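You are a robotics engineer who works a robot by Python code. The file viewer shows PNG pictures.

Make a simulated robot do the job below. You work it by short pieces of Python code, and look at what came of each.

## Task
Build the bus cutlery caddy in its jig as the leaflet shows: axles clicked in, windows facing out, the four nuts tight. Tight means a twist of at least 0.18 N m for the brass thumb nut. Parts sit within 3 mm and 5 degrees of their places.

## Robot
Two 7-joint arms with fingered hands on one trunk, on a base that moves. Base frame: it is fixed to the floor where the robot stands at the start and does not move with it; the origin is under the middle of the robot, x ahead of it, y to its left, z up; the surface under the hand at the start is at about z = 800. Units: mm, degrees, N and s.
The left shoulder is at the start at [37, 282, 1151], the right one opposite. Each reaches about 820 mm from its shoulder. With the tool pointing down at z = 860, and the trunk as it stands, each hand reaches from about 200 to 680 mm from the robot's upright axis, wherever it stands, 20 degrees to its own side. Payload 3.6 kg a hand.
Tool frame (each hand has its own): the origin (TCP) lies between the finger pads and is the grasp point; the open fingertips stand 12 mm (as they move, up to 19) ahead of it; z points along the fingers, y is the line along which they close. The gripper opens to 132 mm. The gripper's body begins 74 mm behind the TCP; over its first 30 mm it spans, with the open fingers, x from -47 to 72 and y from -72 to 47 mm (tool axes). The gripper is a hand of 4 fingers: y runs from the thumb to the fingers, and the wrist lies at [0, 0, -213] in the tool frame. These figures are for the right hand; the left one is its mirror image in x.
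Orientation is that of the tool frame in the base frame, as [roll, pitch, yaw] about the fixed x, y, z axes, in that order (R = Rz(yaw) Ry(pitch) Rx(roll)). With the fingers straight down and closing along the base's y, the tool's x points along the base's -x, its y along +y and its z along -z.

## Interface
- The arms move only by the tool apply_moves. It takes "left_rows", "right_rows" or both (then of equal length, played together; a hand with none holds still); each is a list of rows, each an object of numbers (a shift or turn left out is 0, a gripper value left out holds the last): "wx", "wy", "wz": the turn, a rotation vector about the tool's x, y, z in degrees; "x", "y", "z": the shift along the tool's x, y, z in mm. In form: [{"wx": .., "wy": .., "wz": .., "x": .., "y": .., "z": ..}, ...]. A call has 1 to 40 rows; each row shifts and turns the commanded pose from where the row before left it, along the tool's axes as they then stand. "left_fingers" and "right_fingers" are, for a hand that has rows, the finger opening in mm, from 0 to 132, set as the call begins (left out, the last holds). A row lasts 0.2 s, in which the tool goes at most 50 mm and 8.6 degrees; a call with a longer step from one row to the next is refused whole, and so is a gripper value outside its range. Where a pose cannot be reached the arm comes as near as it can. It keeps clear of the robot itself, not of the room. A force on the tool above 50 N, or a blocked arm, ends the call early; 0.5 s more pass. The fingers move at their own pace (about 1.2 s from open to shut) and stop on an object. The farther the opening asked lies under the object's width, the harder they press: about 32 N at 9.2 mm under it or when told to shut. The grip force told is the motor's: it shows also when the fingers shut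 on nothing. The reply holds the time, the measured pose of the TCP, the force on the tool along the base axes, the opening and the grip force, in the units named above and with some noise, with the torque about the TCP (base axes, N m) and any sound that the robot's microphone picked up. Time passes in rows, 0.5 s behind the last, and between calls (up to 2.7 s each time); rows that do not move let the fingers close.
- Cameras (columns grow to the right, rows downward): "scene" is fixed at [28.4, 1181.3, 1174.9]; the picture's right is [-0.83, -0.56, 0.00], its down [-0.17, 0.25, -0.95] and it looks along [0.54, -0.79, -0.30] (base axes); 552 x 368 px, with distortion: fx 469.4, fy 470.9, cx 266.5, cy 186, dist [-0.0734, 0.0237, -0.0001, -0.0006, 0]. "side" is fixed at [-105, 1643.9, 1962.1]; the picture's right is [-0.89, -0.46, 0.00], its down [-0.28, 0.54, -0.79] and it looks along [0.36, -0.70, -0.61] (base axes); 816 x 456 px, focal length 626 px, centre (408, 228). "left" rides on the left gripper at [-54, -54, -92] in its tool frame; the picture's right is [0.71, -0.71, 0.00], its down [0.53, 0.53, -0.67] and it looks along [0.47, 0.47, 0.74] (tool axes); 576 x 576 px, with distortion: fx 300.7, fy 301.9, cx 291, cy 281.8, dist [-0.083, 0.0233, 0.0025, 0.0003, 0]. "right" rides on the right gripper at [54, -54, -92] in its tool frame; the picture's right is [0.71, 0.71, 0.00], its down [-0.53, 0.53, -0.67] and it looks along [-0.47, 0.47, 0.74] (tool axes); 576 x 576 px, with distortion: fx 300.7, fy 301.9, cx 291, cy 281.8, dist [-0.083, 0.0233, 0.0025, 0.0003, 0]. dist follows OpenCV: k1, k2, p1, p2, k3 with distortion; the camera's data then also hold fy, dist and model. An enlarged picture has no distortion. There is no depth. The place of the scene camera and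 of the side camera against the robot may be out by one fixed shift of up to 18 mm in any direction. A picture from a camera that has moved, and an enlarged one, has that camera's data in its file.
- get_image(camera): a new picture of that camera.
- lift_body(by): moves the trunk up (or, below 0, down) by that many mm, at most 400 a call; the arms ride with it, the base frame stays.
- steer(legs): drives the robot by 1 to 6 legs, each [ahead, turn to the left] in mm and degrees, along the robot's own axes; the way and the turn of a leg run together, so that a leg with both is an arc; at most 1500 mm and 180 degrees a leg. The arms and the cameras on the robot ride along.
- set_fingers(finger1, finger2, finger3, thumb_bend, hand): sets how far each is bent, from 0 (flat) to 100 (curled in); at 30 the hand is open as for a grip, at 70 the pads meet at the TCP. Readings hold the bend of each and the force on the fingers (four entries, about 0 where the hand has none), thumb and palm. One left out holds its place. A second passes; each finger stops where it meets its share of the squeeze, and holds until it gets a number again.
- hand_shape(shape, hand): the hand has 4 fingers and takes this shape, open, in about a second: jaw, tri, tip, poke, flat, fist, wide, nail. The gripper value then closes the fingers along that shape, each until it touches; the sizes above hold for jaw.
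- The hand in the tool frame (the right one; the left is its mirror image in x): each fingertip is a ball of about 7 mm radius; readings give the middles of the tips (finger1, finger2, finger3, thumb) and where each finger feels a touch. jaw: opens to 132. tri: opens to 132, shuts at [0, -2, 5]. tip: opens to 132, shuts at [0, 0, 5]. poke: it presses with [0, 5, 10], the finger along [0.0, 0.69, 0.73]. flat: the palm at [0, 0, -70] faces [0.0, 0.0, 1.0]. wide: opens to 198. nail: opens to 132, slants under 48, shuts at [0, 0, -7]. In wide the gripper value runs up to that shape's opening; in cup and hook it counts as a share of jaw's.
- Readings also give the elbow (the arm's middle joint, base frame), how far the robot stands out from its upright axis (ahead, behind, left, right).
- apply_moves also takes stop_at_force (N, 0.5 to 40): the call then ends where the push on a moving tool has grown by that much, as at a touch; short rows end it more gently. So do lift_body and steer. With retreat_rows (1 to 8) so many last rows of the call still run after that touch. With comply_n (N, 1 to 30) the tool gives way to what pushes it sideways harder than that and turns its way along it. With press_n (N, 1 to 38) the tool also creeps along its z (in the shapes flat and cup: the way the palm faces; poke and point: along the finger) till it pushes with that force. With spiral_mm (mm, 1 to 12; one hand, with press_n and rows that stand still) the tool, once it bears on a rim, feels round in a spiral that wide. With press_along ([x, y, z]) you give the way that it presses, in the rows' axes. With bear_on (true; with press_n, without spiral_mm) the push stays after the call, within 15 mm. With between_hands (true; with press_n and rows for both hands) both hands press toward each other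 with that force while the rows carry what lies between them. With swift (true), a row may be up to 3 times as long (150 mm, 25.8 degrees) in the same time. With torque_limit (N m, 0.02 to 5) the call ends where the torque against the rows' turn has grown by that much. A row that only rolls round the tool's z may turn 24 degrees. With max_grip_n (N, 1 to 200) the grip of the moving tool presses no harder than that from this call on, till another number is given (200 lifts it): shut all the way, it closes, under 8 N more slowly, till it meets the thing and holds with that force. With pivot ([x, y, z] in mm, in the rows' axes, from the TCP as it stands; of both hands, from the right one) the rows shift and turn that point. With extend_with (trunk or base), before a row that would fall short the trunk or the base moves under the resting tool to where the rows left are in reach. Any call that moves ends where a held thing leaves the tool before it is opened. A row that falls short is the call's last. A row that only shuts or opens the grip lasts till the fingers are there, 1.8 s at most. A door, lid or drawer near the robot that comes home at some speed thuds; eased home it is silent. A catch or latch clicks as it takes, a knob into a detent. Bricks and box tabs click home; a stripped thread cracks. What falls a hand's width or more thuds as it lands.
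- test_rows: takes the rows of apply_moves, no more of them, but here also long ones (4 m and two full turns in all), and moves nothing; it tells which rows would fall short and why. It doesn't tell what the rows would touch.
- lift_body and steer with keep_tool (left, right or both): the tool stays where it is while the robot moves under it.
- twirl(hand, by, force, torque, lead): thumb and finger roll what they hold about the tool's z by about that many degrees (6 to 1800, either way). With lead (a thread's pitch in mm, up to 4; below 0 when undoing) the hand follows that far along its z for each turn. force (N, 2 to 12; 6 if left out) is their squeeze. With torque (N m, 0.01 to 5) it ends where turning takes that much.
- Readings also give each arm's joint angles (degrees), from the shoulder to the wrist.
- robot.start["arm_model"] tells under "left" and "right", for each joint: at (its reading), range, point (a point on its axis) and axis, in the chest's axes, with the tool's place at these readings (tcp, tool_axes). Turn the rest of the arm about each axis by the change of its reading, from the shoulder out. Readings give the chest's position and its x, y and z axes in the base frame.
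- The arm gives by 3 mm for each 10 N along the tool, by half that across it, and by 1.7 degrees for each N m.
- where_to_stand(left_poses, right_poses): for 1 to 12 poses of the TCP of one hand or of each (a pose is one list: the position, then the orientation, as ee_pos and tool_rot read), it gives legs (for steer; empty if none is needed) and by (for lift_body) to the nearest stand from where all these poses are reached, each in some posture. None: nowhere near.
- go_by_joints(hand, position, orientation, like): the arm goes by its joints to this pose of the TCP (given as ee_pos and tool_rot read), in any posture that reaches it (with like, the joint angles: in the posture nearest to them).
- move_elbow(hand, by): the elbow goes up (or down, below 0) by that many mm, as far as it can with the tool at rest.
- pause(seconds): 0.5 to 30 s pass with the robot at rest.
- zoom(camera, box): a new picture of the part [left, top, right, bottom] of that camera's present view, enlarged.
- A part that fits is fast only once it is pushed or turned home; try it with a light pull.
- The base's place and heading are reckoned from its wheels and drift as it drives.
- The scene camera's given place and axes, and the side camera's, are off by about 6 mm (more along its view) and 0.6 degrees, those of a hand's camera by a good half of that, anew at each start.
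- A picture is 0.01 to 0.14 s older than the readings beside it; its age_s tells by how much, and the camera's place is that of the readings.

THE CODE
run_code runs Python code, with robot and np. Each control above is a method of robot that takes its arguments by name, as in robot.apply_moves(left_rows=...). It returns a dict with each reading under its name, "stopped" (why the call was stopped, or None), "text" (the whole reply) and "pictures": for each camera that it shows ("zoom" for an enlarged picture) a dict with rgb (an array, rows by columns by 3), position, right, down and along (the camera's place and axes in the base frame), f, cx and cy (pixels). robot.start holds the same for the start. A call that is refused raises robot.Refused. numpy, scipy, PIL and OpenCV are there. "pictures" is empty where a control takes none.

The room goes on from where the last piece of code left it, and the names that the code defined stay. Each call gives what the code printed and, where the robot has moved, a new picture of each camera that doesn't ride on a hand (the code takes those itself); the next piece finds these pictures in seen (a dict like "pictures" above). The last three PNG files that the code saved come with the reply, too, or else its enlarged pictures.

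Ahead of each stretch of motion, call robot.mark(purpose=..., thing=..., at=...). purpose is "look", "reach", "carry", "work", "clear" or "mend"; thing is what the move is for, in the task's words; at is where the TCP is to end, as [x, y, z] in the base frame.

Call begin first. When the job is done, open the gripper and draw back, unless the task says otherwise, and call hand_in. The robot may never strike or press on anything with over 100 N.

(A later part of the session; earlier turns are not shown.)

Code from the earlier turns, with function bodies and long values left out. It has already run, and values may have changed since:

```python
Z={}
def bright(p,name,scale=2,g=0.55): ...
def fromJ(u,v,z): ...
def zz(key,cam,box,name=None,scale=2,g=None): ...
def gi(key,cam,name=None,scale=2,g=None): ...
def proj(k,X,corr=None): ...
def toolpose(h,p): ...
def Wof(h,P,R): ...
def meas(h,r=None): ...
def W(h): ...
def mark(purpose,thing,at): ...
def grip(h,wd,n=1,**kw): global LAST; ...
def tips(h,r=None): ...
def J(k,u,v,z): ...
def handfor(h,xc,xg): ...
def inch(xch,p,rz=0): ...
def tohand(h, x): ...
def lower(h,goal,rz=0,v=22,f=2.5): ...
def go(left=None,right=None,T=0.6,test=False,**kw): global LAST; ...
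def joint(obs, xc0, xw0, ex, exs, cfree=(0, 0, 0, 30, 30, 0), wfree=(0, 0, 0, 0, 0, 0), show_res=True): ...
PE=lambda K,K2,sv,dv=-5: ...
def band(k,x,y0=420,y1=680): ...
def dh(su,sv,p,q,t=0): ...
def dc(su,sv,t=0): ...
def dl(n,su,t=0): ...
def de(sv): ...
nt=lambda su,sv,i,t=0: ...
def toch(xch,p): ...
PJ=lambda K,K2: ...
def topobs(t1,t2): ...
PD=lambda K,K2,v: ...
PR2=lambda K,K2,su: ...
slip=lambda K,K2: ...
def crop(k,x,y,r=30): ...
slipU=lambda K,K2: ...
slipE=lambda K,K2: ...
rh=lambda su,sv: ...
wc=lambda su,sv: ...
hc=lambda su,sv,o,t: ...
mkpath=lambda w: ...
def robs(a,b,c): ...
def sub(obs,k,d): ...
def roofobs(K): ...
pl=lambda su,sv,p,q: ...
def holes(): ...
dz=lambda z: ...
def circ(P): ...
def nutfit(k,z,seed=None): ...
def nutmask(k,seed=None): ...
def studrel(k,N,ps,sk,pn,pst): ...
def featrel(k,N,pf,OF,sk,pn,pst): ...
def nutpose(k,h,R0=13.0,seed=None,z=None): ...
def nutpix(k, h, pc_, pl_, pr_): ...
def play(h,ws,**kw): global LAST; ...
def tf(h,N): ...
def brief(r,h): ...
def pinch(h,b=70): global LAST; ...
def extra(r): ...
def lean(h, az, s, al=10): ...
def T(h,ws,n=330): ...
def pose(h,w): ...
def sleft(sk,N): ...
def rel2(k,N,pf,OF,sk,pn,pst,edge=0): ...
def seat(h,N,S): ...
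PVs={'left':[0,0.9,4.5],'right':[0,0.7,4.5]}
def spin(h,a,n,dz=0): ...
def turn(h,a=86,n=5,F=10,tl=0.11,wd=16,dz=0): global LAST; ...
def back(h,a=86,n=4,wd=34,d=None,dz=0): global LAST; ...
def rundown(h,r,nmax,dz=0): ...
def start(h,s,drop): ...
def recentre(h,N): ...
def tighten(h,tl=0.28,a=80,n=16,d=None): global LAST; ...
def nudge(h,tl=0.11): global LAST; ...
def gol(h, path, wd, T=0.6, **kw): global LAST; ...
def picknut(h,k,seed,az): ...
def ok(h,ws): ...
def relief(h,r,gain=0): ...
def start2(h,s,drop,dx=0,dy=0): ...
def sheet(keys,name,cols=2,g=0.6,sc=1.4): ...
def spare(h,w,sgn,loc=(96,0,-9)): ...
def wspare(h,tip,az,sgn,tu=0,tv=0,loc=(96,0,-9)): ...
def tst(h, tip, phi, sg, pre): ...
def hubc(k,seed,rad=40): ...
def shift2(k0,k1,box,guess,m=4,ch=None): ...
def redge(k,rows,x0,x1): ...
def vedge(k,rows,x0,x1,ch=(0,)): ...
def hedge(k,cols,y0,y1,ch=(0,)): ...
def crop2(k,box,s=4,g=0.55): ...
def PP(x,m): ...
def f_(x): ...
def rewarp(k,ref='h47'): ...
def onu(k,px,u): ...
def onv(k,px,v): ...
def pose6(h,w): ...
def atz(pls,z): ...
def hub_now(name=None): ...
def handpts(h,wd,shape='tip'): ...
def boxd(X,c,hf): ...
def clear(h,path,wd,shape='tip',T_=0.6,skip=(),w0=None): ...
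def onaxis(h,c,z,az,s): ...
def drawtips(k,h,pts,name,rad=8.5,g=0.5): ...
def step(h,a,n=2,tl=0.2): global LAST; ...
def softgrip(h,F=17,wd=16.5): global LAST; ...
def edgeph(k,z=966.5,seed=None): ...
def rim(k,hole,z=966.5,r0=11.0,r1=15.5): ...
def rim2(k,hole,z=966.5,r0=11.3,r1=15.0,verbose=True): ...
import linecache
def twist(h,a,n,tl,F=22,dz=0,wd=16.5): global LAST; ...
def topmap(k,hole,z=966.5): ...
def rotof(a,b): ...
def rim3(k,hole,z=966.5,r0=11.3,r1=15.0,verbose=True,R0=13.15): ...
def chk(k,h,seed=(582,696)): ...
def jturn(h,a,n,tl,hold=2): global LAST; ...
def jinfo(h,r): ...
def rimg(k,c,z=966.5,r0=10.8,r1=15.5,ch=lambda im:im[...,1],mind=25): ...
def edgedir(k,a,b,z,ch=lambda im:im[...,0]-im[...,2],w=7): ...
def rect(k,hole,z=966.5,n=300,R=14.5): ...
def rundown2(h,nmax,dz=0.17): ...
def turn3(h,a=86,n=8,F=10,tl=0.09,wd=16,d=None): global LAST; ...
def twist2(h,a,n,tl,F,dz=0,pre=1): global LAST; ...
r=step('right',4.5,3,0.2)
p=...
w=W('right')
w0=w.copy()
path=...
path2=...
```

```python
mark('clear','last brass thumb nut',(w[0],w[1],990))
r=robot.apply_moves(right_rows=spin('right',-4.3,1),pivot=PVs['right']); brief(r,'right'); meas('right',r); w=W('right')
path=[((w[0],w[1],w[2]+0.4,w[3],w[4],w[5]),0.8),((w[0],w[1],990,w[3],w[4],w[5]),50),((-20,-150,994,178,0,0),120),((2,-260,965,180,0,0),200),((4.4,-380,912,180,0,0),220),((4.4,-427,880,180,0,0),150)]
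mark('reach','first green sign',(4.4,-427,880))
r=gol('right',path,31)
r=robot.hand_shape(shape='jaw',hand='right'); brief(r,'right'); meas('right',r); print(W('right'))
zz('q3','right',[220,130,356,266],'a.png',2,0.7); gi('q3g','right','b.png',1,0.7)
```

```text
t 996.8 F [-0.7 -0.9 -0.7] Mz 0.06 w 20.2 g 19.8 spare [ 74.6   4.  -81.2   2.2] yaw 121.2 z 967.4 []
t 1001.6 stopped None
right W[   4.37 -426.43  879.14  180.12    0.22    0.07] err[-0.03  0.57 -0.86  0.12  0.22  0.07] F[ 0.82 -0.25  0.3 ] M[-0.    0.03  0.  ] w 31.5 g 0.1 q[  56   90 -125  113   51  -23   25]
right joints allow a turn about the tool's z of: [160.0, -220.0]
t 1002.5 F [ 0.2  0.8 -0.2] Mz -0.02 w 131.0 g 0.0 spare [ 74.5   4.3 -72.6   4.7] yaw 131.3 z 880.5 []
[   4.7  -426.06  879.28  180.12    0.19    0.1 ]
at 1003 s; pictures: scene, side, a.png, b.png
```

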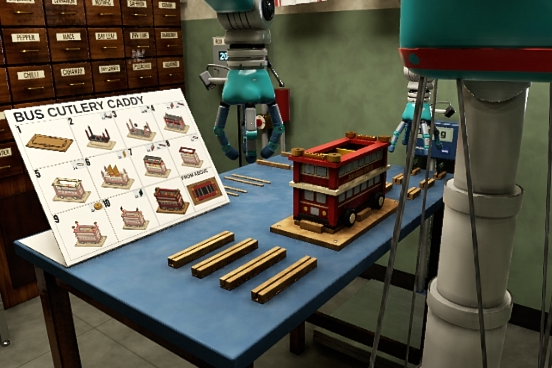

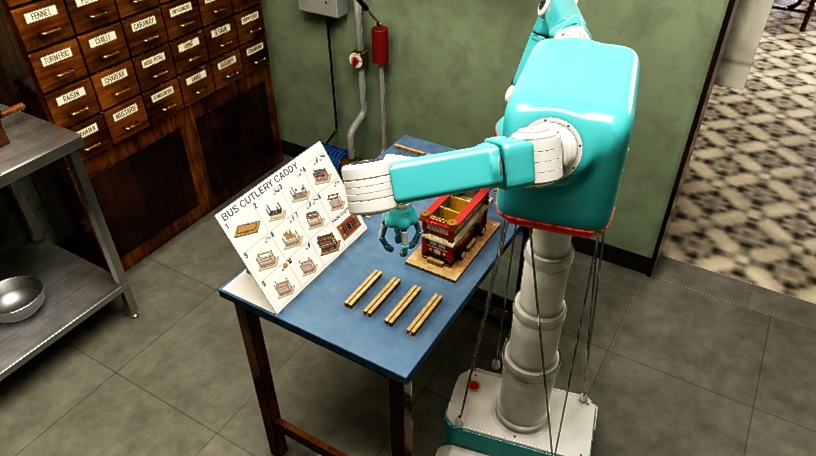

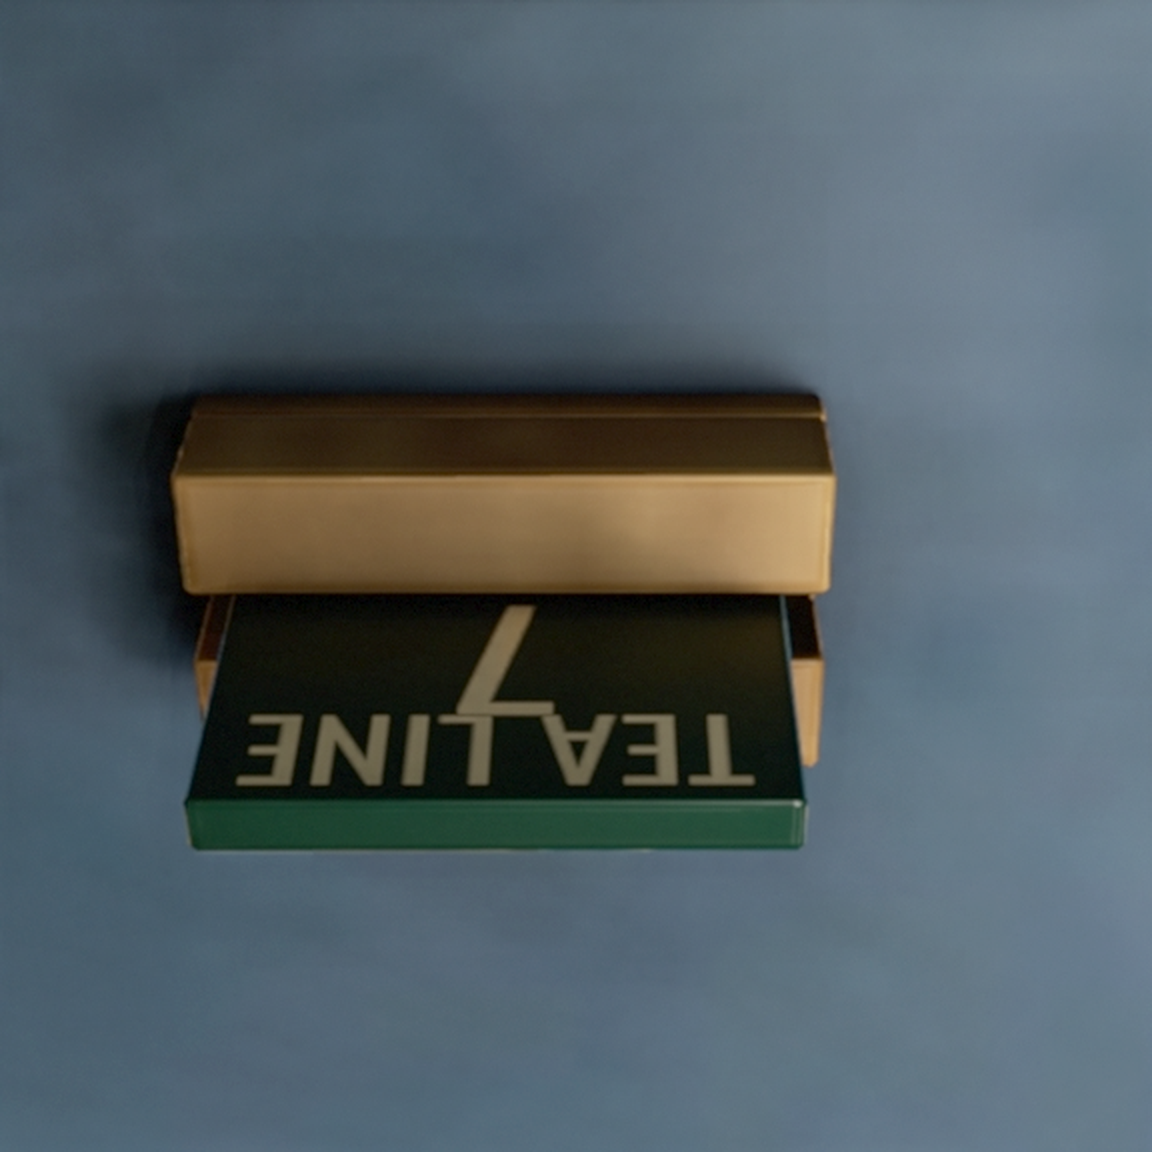

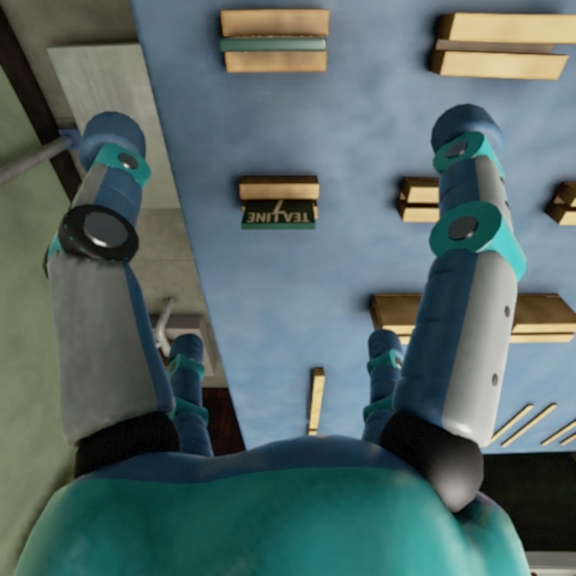

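```python
k='q3'
b=[J(k,196,395,799.5),J(k,820,395,799.5)]; print('base',np.round(b,2))
u0=(b[0][0]+b[1][0])/2
t=[onu(k,(172,476),u0),onu(k,(836,476),u0)]; print('rail top',np.round(t,2)); zr=(t[0][2]+t[1][2])/2
# from the lengths alone
L0=np.linalg.norm(b[0]-b[1]); cz=Z[k]['position'][2]; Lt=np.linalg.norm(J(k,172,476,zr)-J(k,836,476,zr)); print(L0,Lt)
i1=(J(k,184,592,zr)+J(k,829,592,zr))/2; i2=(J(k,196,660,zr)+J(k,822,660,zr))/2; print('slot',i1.round(2),i2.round(2))
uc=(i1[0]+i2[0])/2
tn=[onu(k,(185,800),uc-1.5),onu(k,(807,800),uc-1.5)]; print('top near',np.round(tn,2),np.linalg.norm(tn[0]-tn[1]))
zt=(tn[0][2]+tn[1][2])/2; print('top far',J(k,190,851,zt).round(2),J(k,803,849,zt).round(2))
lo=[onu(k,(232,597),uc-1.5),onu(k,(783,597),uc-1.5)]; print('low',np.round(lo,2),np.linalg.norm(lo[0]-lo[1]))
print('base top',onu(k,(512,417),u0).round(2))
for n in range(150,215):
    s=''.join(linecache.getlines('code%d'%n))
    if 'topobs(' in s and 'ewl' in s: last=(n,s)
print(last[0]); print(last[1])
for n in range(150,215):
    s=''.join(linecache.getlines('code%d'%n))
    if 'pickplate(' in s: last=(n,s)
print(last[0]); print(last[1])
```

```text
base [[  -4.75 -452.14  799.5 ]
 [  -4.69 -408.48  799.5 ]]
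rail top [[  -4.72 -452.08  812.88]
 [  -4.72 -408.3   813.01]]
43.666899950001934 43.77252324616618
slot [   3.48 -430.24  812.94] [   8.55 -430.2   812.94]
top near [[   4.51 -449.03  838.44]
 [   4.51 -411.27  838.51]] 37.75860763190362
top far [   8.08 -449.12  838.47] [   7.98 -411.33  838.47]
low [[   4.51 -449.2   811.54]
 [   4.51 -411.28  811.63]] 37.92076167050767
base top [  -4.72 -429.92  803.31]
183

a,b=K
obs=[('c',a,p,pe(1,-1,*q)) for p,q in [((263,356),(6.8,-6.8)),((501,358),(-6.8,-6.8)),((511,431),(-6.8,-2.25)),((523,498),(-6.8,2.25)),((532,566),(-6.8,6.8)),((454,566),(-2.25,6.8))]]
obs+=[('c',b,p,pe(-1,-1,*q)) for p,q in [((612,366),(6.8,-6.8)),((847,368),(-6.8,-6.8)),((602,440),(6.8,-2.25)),((592,507),(6.8,2.25)),((583,574),(6.8,6.8)),((660,574),(2.25,6.8))]]
obs+=[('c',a,(335,621),st(1,-1)),('c',b,(765,633),st(-1,-1))]
obs+=[('w',a,(415,683),ew(1,-1,0)),('w',b,(758,708),ew(-1,-1,0)),('w',a,(322,937),ewl((1,-1,0),(1,-1,1))),('w',b,(830,937),ewl((-1,-1,0),(-1,-1,1)))]+topobs(t1,t2)
obs+=[('w','s',(335,270),ew(1,1,1)),('w','s',(328,496),ew(1,1,0)),('w','s',(690,533),ew(-1,1,0)),('w','s',(702,298),ew(-1,1,1)),('c','s',(305,530),st(1,-1)),('c','s',(701,574),st(-1,-1))]
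xch,xw=joint(obs,[0,-1,946,0,0,0.2],[0,-106,971,0,0,0],EX,EXS)
xch[3:5]=0; HB=tohand('right',xw); xK=xch.copy()
wt=handfor('right',xw,inch(xch,[0,-SV,20.3])); print(wt.round(2), W('right'))

181

wp=pickplate('right','u2',(159,503),(942,495),(550,750),(550,781),43.3,180); print(np.round(wp,2), W('right'))
mkpath=lambda w:[((w[0],w[1],883,w[3]),80),((-25,-310,945,197),170),((38,-215,1018,235),200),((22,-150,1030,258),170),((-1,-SV-1,1013,271.2,0.5,-1.6),90)]
ok=go(right=[(wp,60)]+mkpath(wp),test=2)
if ok:
    mark('reach','rear upper end wall',wp[:3])
    r=go(right=[(wp,50)],T=0.4)
    r=grip('right',0,n=2,max_grip_n=25)
at 1003 s; pictures: none, as the robot has not moved
```

```python
wp=(6.2,-430.15,836.5,180.0,0,0)
mkpath=lambda w:[((w[0],w[1],858,w[3]),70),((12,-370,925,195),170),((35,-230,1000,232),200),((18,-150,1020,258),170),((0,-106.5,1012,271.2,0.5,-1.6),90)]
print(go(right=[(wp,60)]+mkpath(wp),test=True))
mark('reach','first green sign',wp[:3])
r=go(right=[((wp[0],wp[1],865,180,0,0),18),(wp,40)],T=0.4,right_fingers=26,max_grip_n=25); tips('right',r)
zz('q4','right',[220,170,356,306],'a.png',2,0.7)
```

```text
22 rows
every row is in reach
True
t 1006.8 stopped None
right W[   6.23 -429.78  837.71  180.17   -0.27   -0.25] err[ 0.03  0.37  1.21  0.17 -0.27 -0.25] F[ 0.51 -0.07  0.  ] M[ 0.    0.   -0.02] w 25.6 g 0.1 q[  49   84 -121  105   46  -20   30]
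right joints allow a turn about the tool's z of: [170.0, -240.0]
tips [[20.9, 0.4, 5.6], [0.1, 21.1, 5.5], [-19.5, -0.3, 5.3], [0.1, -20.4, 5.0]] forces [0.1, 0.1, 0.0, 0.0, 0.0, 0.1] bend [62.0, 62.0, 63.0, 62.0] {}
at 1007 s; pictures: scene, side, a.png
```

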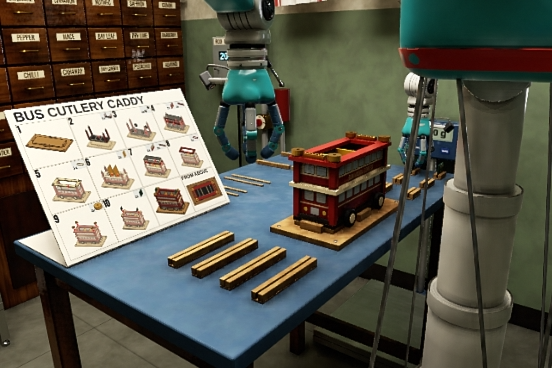

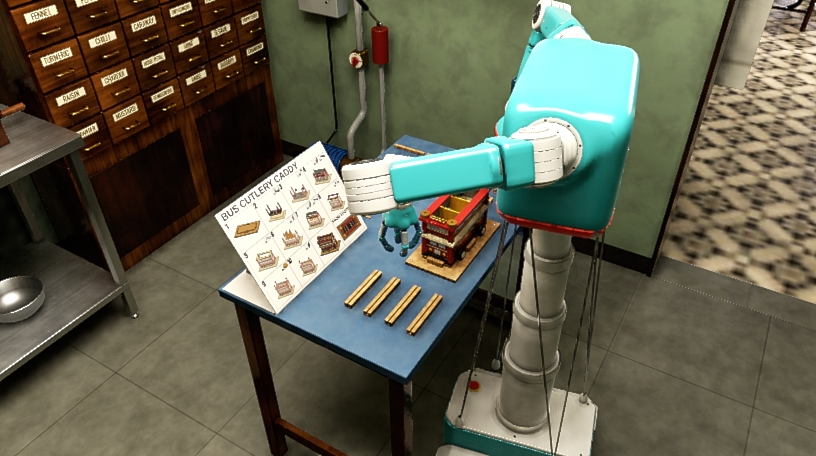

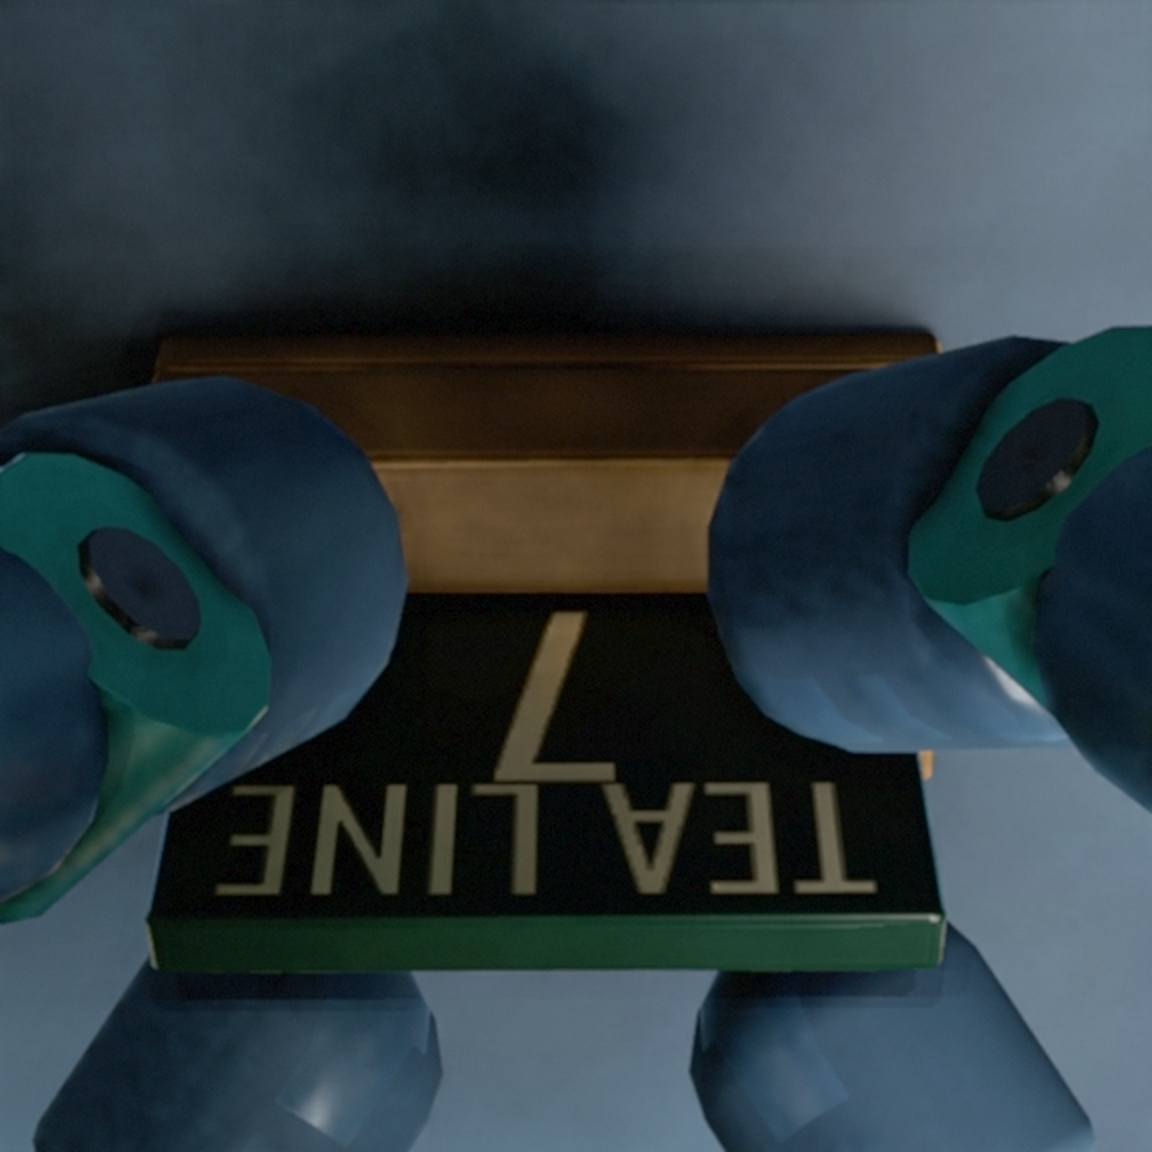

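```python
def topin(k,pl,pr,L=37.85,h='right'):
    z=W(h)[2]; cz=Z[k]['position'][2]; D=np.linalg.norm(J(k,*pl,z)-J(k,*pr,z)); z=cz-(cz-z)*L/D; a,b=J(k,*pl,z),J(k,*pr,z); print('near top edge',a.round(2),b.round(2),'mid from TCP',((a+b)/2-W(h)[:3]).round(2)); return a,b
topin('q4',(148,915),(946,915))
r=grip('right',0,n=2,max_grip_n=15)
zz('q5','right',[220,170,356,306],'a.png',2,0.7)
```

```text
near top edge [   5.66 -448.89  838.81] [   5.87 -411.05  838.81] mid from TCP [-0.46 -0.18  1.1 ]
t 1008.3 stopped None
right W[   6.39 -430.06  837.95  180.16   -0.3    -0.21] err[ 0.19  0.09  1.45  0.16 -0.3  -0.21] F[ 0.43 -0.37  0.3 ] M[-0.03 -0.03  0.  ] w 4.7 g 15.0 q[  49   84 -121  105   46  -20   30]
right joints allow a turn about the tool's z of: [170.0, -240.0]
tips [[7.8, -0.6, 5.3], [0.0, 7.8, 4.7], [-8.8, 0.2, 5.8], [-0.6, -8.5, 5.0]] forces [13.9, 15.1, 13.5, 0.0, 15.6, 0.0] bend [70.0, 69.0, 69.0, 69.0] {'right_touch': [[4.3, 2.4, 4.7], [2.1, 6.1, 4.8], [-6.2, -3.1, 4.6], [-3.0, -4.6, 4.8]]}
at 1008 s; pictures: scene, side, a.png
```

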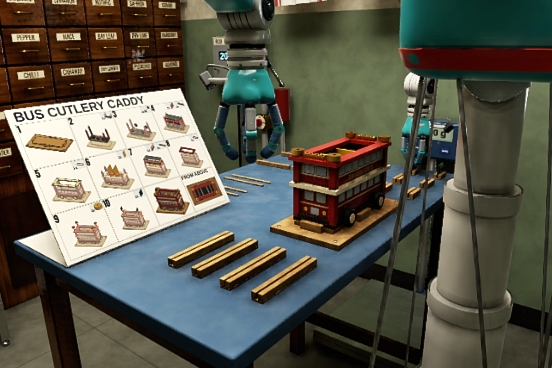

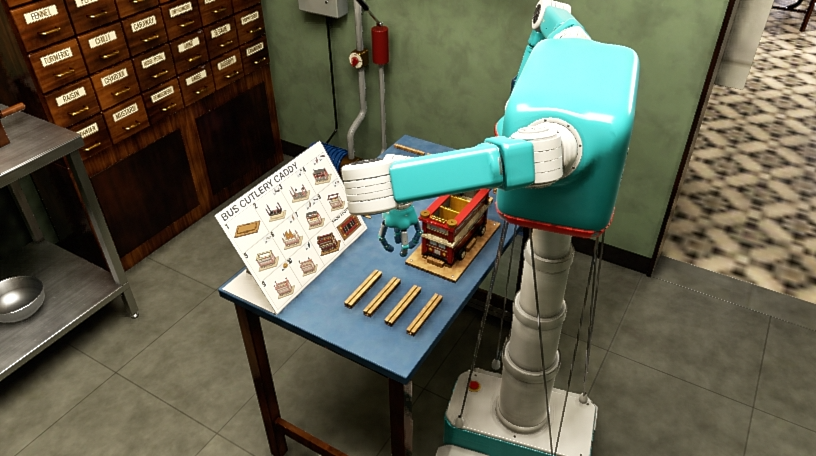

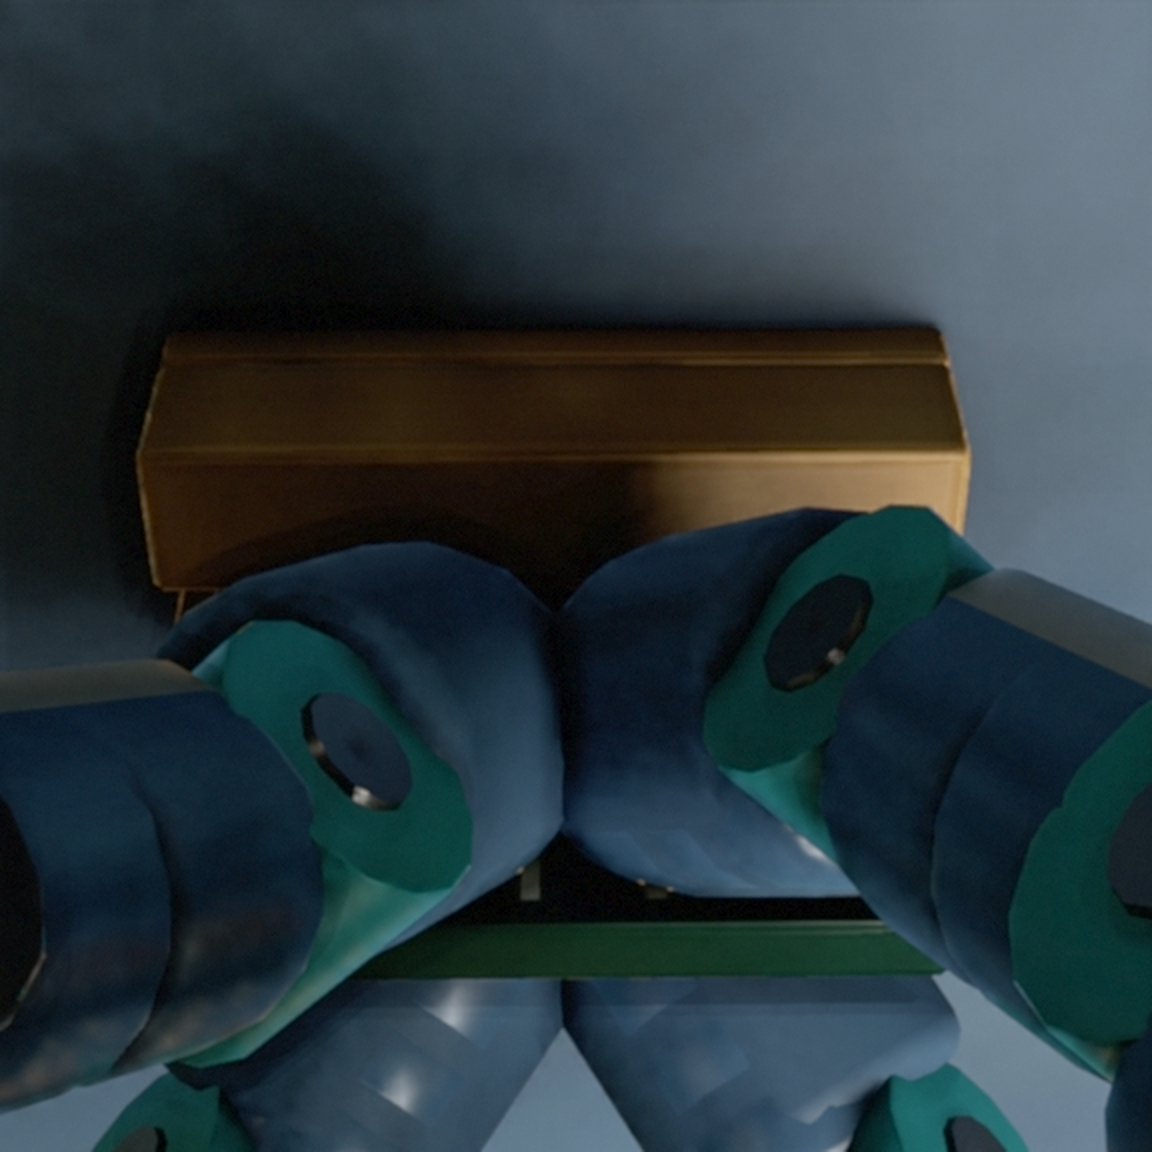

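```python
w=W('right')
path=[((w[0],w[1],860,w[3]),70),((12,-370,925,195),170),((35,-230,1003,232),200),((18,-150,1020,258),170),((0,-106.5,1008,270,0,0),90)]
mark('carry','first green sign to the rear holder',(0,-106,987))
r=go(right=path); tips('right',r)
zz('q6','right',[220,130,356,266],'a.png',2,0.6); zz('q6s','scene',[348,112,393,146],'b.png',2,0.6)
gi('q0s','side'); print(proj('q0s',fromJ(0,-106,970))/2)
```

```text
t 1012.2 stopped None
right W[   0.35 -106.32 1006.6   269.78    0.1     0.33] err[ 0.35  0.18 -1.4  -0.22  0.1   0.33] F[ 0.03 -0.5   0.4 ] M[-0.01 -0.02  0.02] w 4.8 g 14.7 q[  85   52 -113  138   62  -60  -13]
right joints allow a turn about the tool's z of: [220.0, -200.0]
tips [[7.8, -0.6, 5.3], [0.0, 7.8, 4.7], [-8.5, -0.1, 5.3], [-0.6, -8.5, 5.0]] forces [16.4, 17.0, 15.2, 0.0, 16.8, 0.1] bend [70.0, 69.0, 70.0, 68.0] {'right_touch': [[5.0, 1.9, 5.4], [1.2, 6.2, 4.6], [-5.8, -1.6, 4.6], [-2.1, -5.2, 5.2]]}
[473.95 179.27]
at 1012 s; pictures: scene, side, a.png, b.png
```

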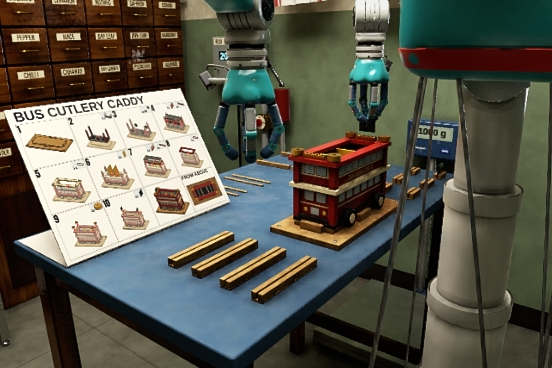

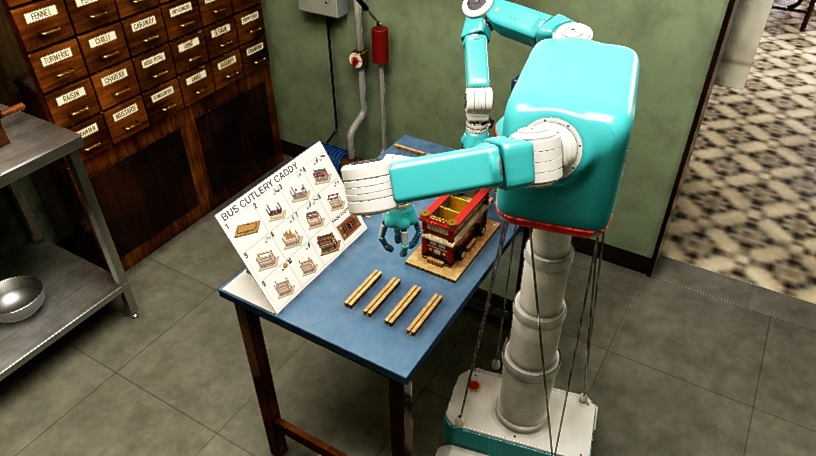

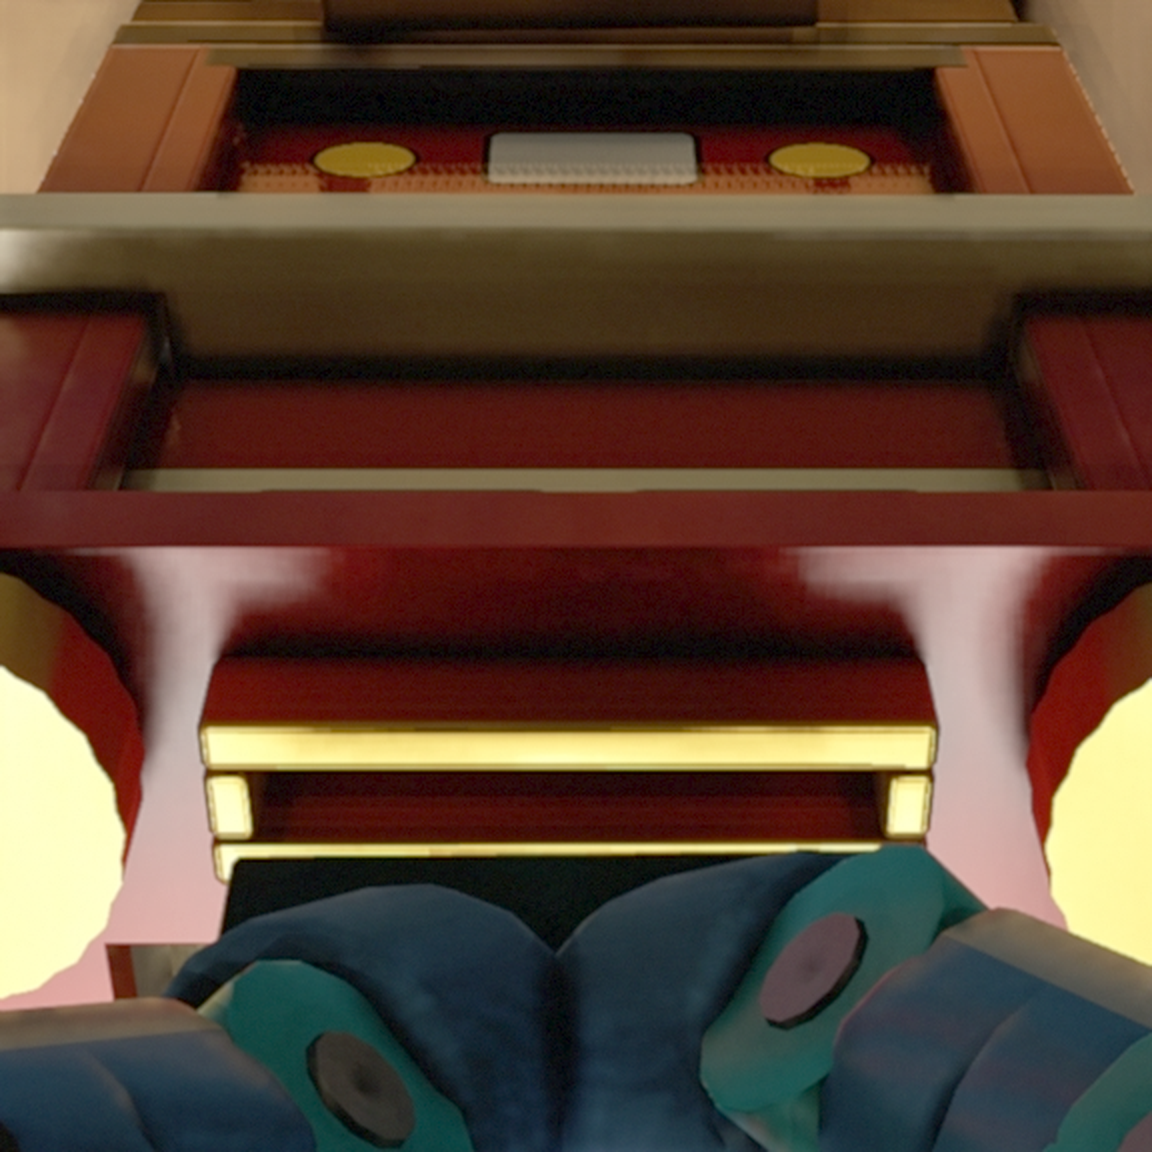

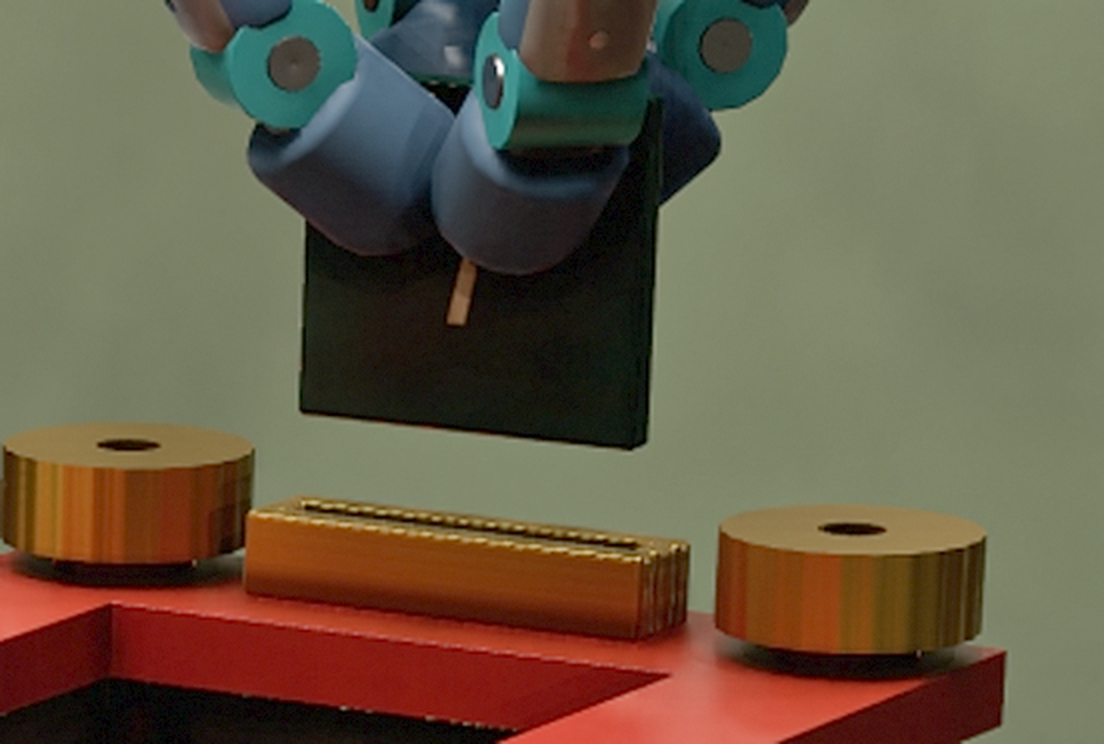

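```python
zz('q7','right',[236,198,286,248],'a.png',2,0.6); zz('q8','right',[292,198,342,248],'b.png',2,0.6); zz('q9','right',[220,220,356,356],'c.png',2,0.6)
```

```text
at 1012 s; pictures: a.png, b.png, c.png
```

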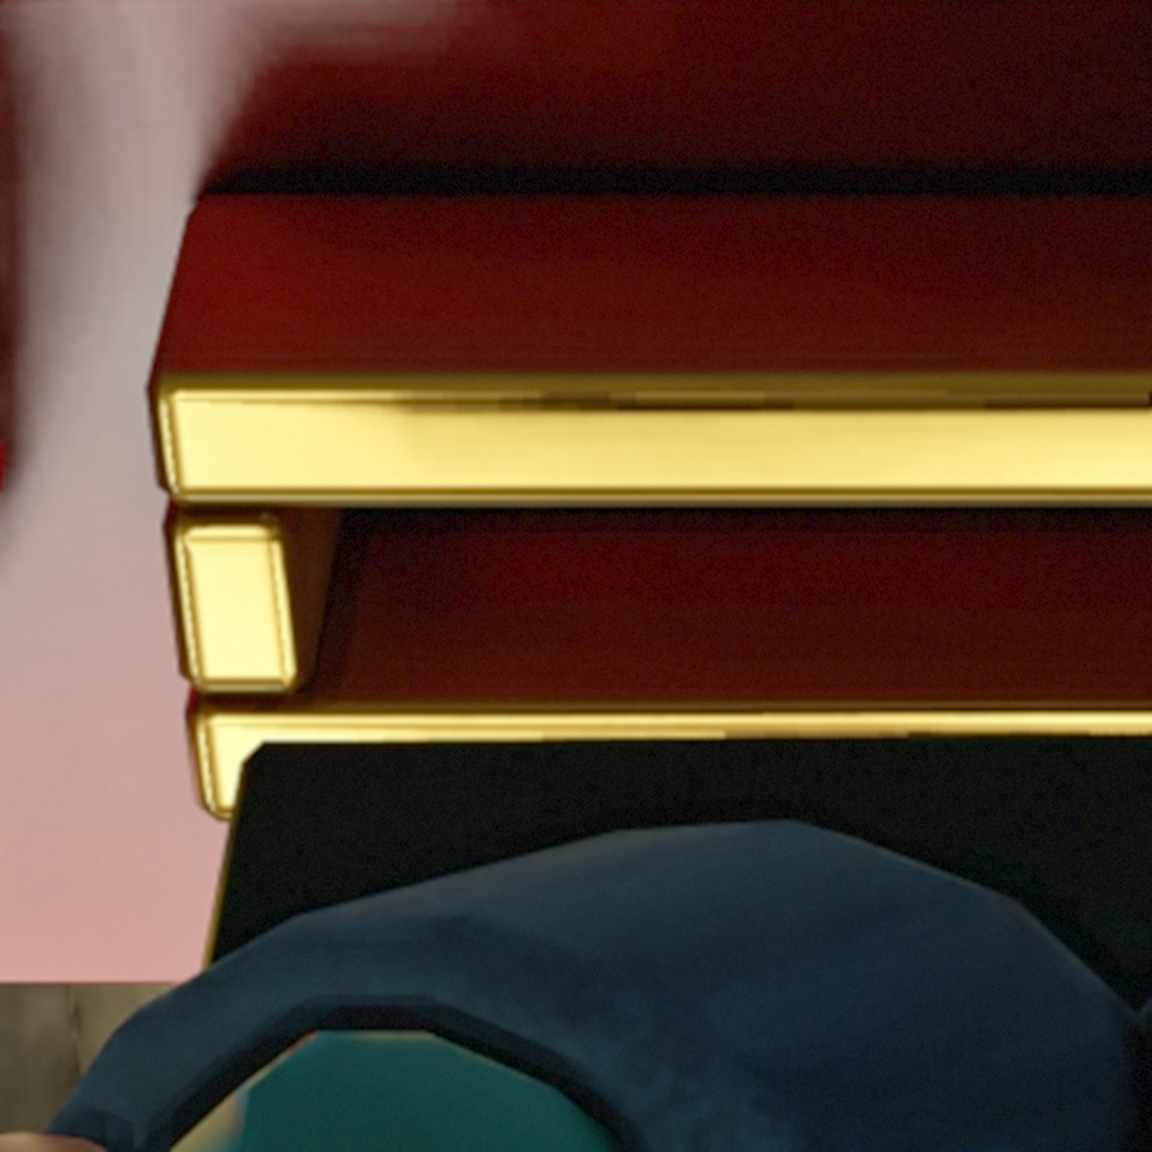

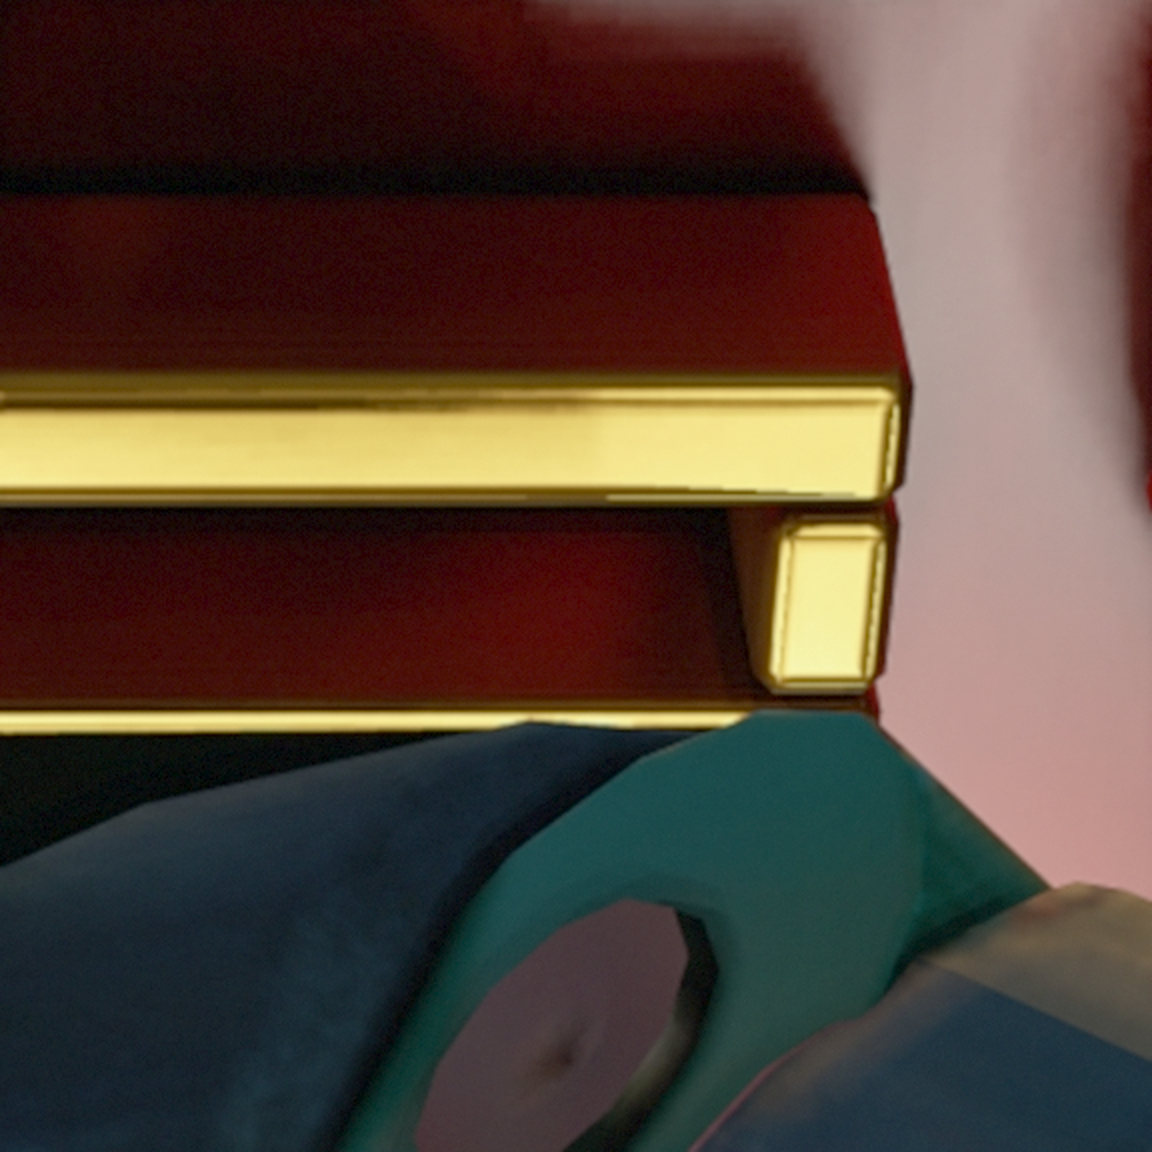

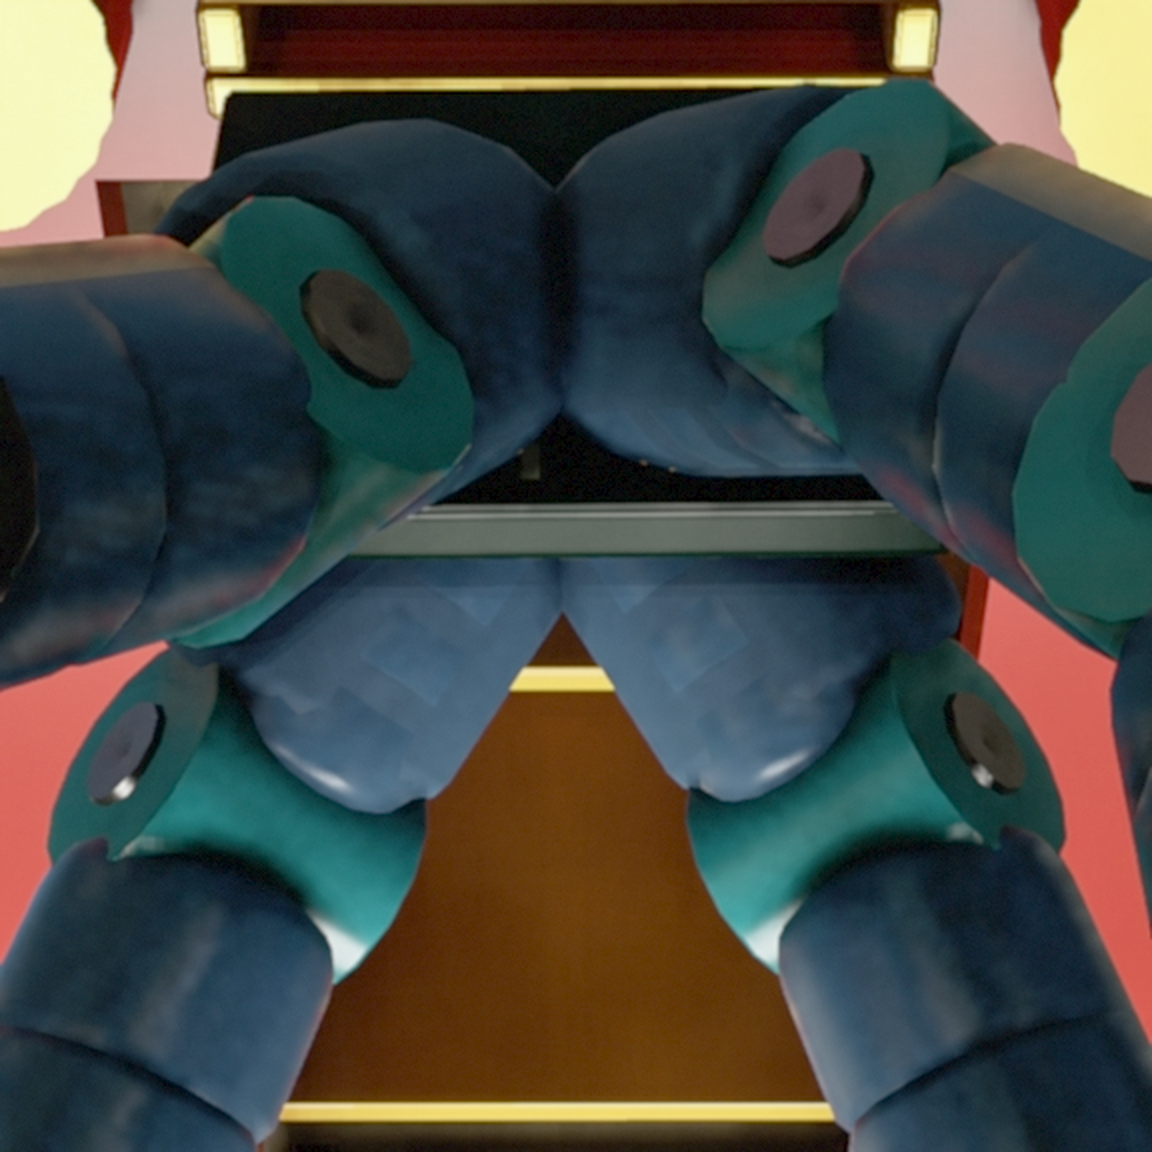

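```python
ho=lambda a,s,t:(lambda e:[a*e['HL'],s*e['HW'],-e['HH']*(1-t)])
hi_=lambda a,s:(lambda e:[a*e['SL'],s*e['SW'],0])
hl=lambda p,q:(lambda e:[p(e),q(e)])
sg=lambda a,s,t:(lambda e:[a*e['L']/2,s*e['T']/2,t*e['H']])
EG=dict(HL=22.1,HW=5.54,HH=8.55,SL=19.4,SW=2.4,L=37.85,T=3.4,H=35.2); EGS=dict(HL=0.3,HW=0.3,HH=0.3,SL=1,SW=1,L=0.15,T=0.2,H=0.5)
a,b='q7','q8'
obs=[('c',a,(147,380),ho(1,-1,1)),('c',b,(914,380),ho(-1,-1,1)),('c',a,(196,193),ho(1,-1,0)),('c',b,(870,193),ho(-1,-1,0)),
 ('c',a,(600,507),hl(hi_(1,-1),hi_(-1,-1))),('c',b,(400,507),hl(hi_(1,-1),hi_(-1,-1))),('c',a,(600,705),hl(hi_(1,1),hi_(-1,1))),('c',b,(400,705),hl(hi_(1,1),hi_(-1,1))),
 ('c',a,(294,610),hl(hi_(1,-1),hi_(1,1))),('c',b,(767,610),hl(hi_(-1,-1),hi_(-1,1))),('c',a,(202,820),ho(1,1,1)),
 ('w',a,(246,742),sg(1,-1,0)),('w',a,(205,965),hl(sg(1,-1,0),sg(1,-1,1))),('w',a,(1100,735),hl(sg(1,-1,0),sg(-1,-1,0))),('w',b,(450,731),hl(sg(1,-1,0),sg(-1,-1,0))),
 ('w','q9',(946,553),sg(-1,1,1)),('w','q9',(440,503),hl(sg(1,-1,1),sg(-1,-1,1))),('w','q9',(880,500),hl(sg(1,-1,1),sg(-1,-1,1))),('w','q9',(360,559),hl(sg(1,1,1),sg(-1,1,1))),
 ('w','q6s',(299,413),sg(1,1,0)),('w','q6s',(633,450),sg(-1,1,0)),('w','q6s',(648,444),sg(-1,-1,0)),('w','q6s',(305,225),hl(sg(1,1,0),sg(1,1,1))),('w','q6s',(663,98),sg(-1,-1,1)),
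 ('c','q6s',(247,512),ho(1,1,1)),('c','q6s',(641,560),ho(-1,1,1)),('c','q6s',(691,544),ho(-1,-1,1)),('c','q6s',(244,594),ho(1,1,0)),('c','q6s',(638,639),ho(-1,1,0)),('c','q6s',(687,622),ho(-1,-1,0))]
xch,xw=joint(obs,[0,-106,962,0,0,0],[0,-106,972.5,0,0,0],EG,EGS)
xch[3:5]=0; HB=tohand('right',xw); print(W('right')); print(handfor('right',xw,inch(xch,[0,0,2.0])).round(2))
```

```text
chassis [  -0.15 -104.83  963.58   -0.      0.     -0.53] part [   0.42 -105.95  973.55   -0.89    0.01    0.01] {'HL': np.float64(22.36), 'HW': np.float64(5.64), 'HH': np.float64(8.6), 'SL': np.float64(19.69), 'SW': np.float64(2.53), 'L': np.float64(37.64), 'T': np.float64(3.45), 'H': np.float64(35.34)} off [-0.46 -0.45 -1.3 ]
rel [ 0.58 -1.12  9.98 -0.89 -0.    0.54] sd [0.04 0.17 0.27 0.2  0.12 0.11]
[[2, 0], [-3, 1], [-2, 0], [2, 1], [-1], [-1], [-1], [-1], [-1], [-1], [-1, 2], [1, 0], [1], [0], [-1], [1, 1], [0], [0], [-1], [0, 0], [0, 0], [0, 0], [0], [0, 1], [0, 0], [1, -1], [1, -3], [-1, -1], [0, 3], [0, 1]]
[   0.35 -106.32 1006.6   269.78    0.1     0.33]
[  -0.23 -105.72  998.61  269.24    0.08   -0.56]
at 1012 s; pictures: none, as the robot has not moved
```

```python
r=lower('right',[0,0,2.0])
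zz('r7','right',[236,208,286,258],'a.png',2,0.6); zz('r8','right',[292,208,342,258],'b.png',2,0.6); zz('r6s','scene',[348,112,393,146],'c.png',2,0.6)
```

```text
move [-0.58  0.61 -7.99 -0.54 -0.01 -0.89]
t 1013.6 stopped None
right W[   0.17 -106.26  999.12  269.23    0.09   -0.44] err[ 0.4  -0.54  0.51 -0.02  0.01  0.13] F[ 0.03 -0.4   0.2 ] M[-0.02  0.01 -0.04] w 4.8 g 14.8 q[  84   52 -113  138   60  -60  -12]
right joints allow a turn about the tool's z of: [220.0, -200.0]
at 1014 s; pictures: scene, side, a.png, b.png, c.png
```

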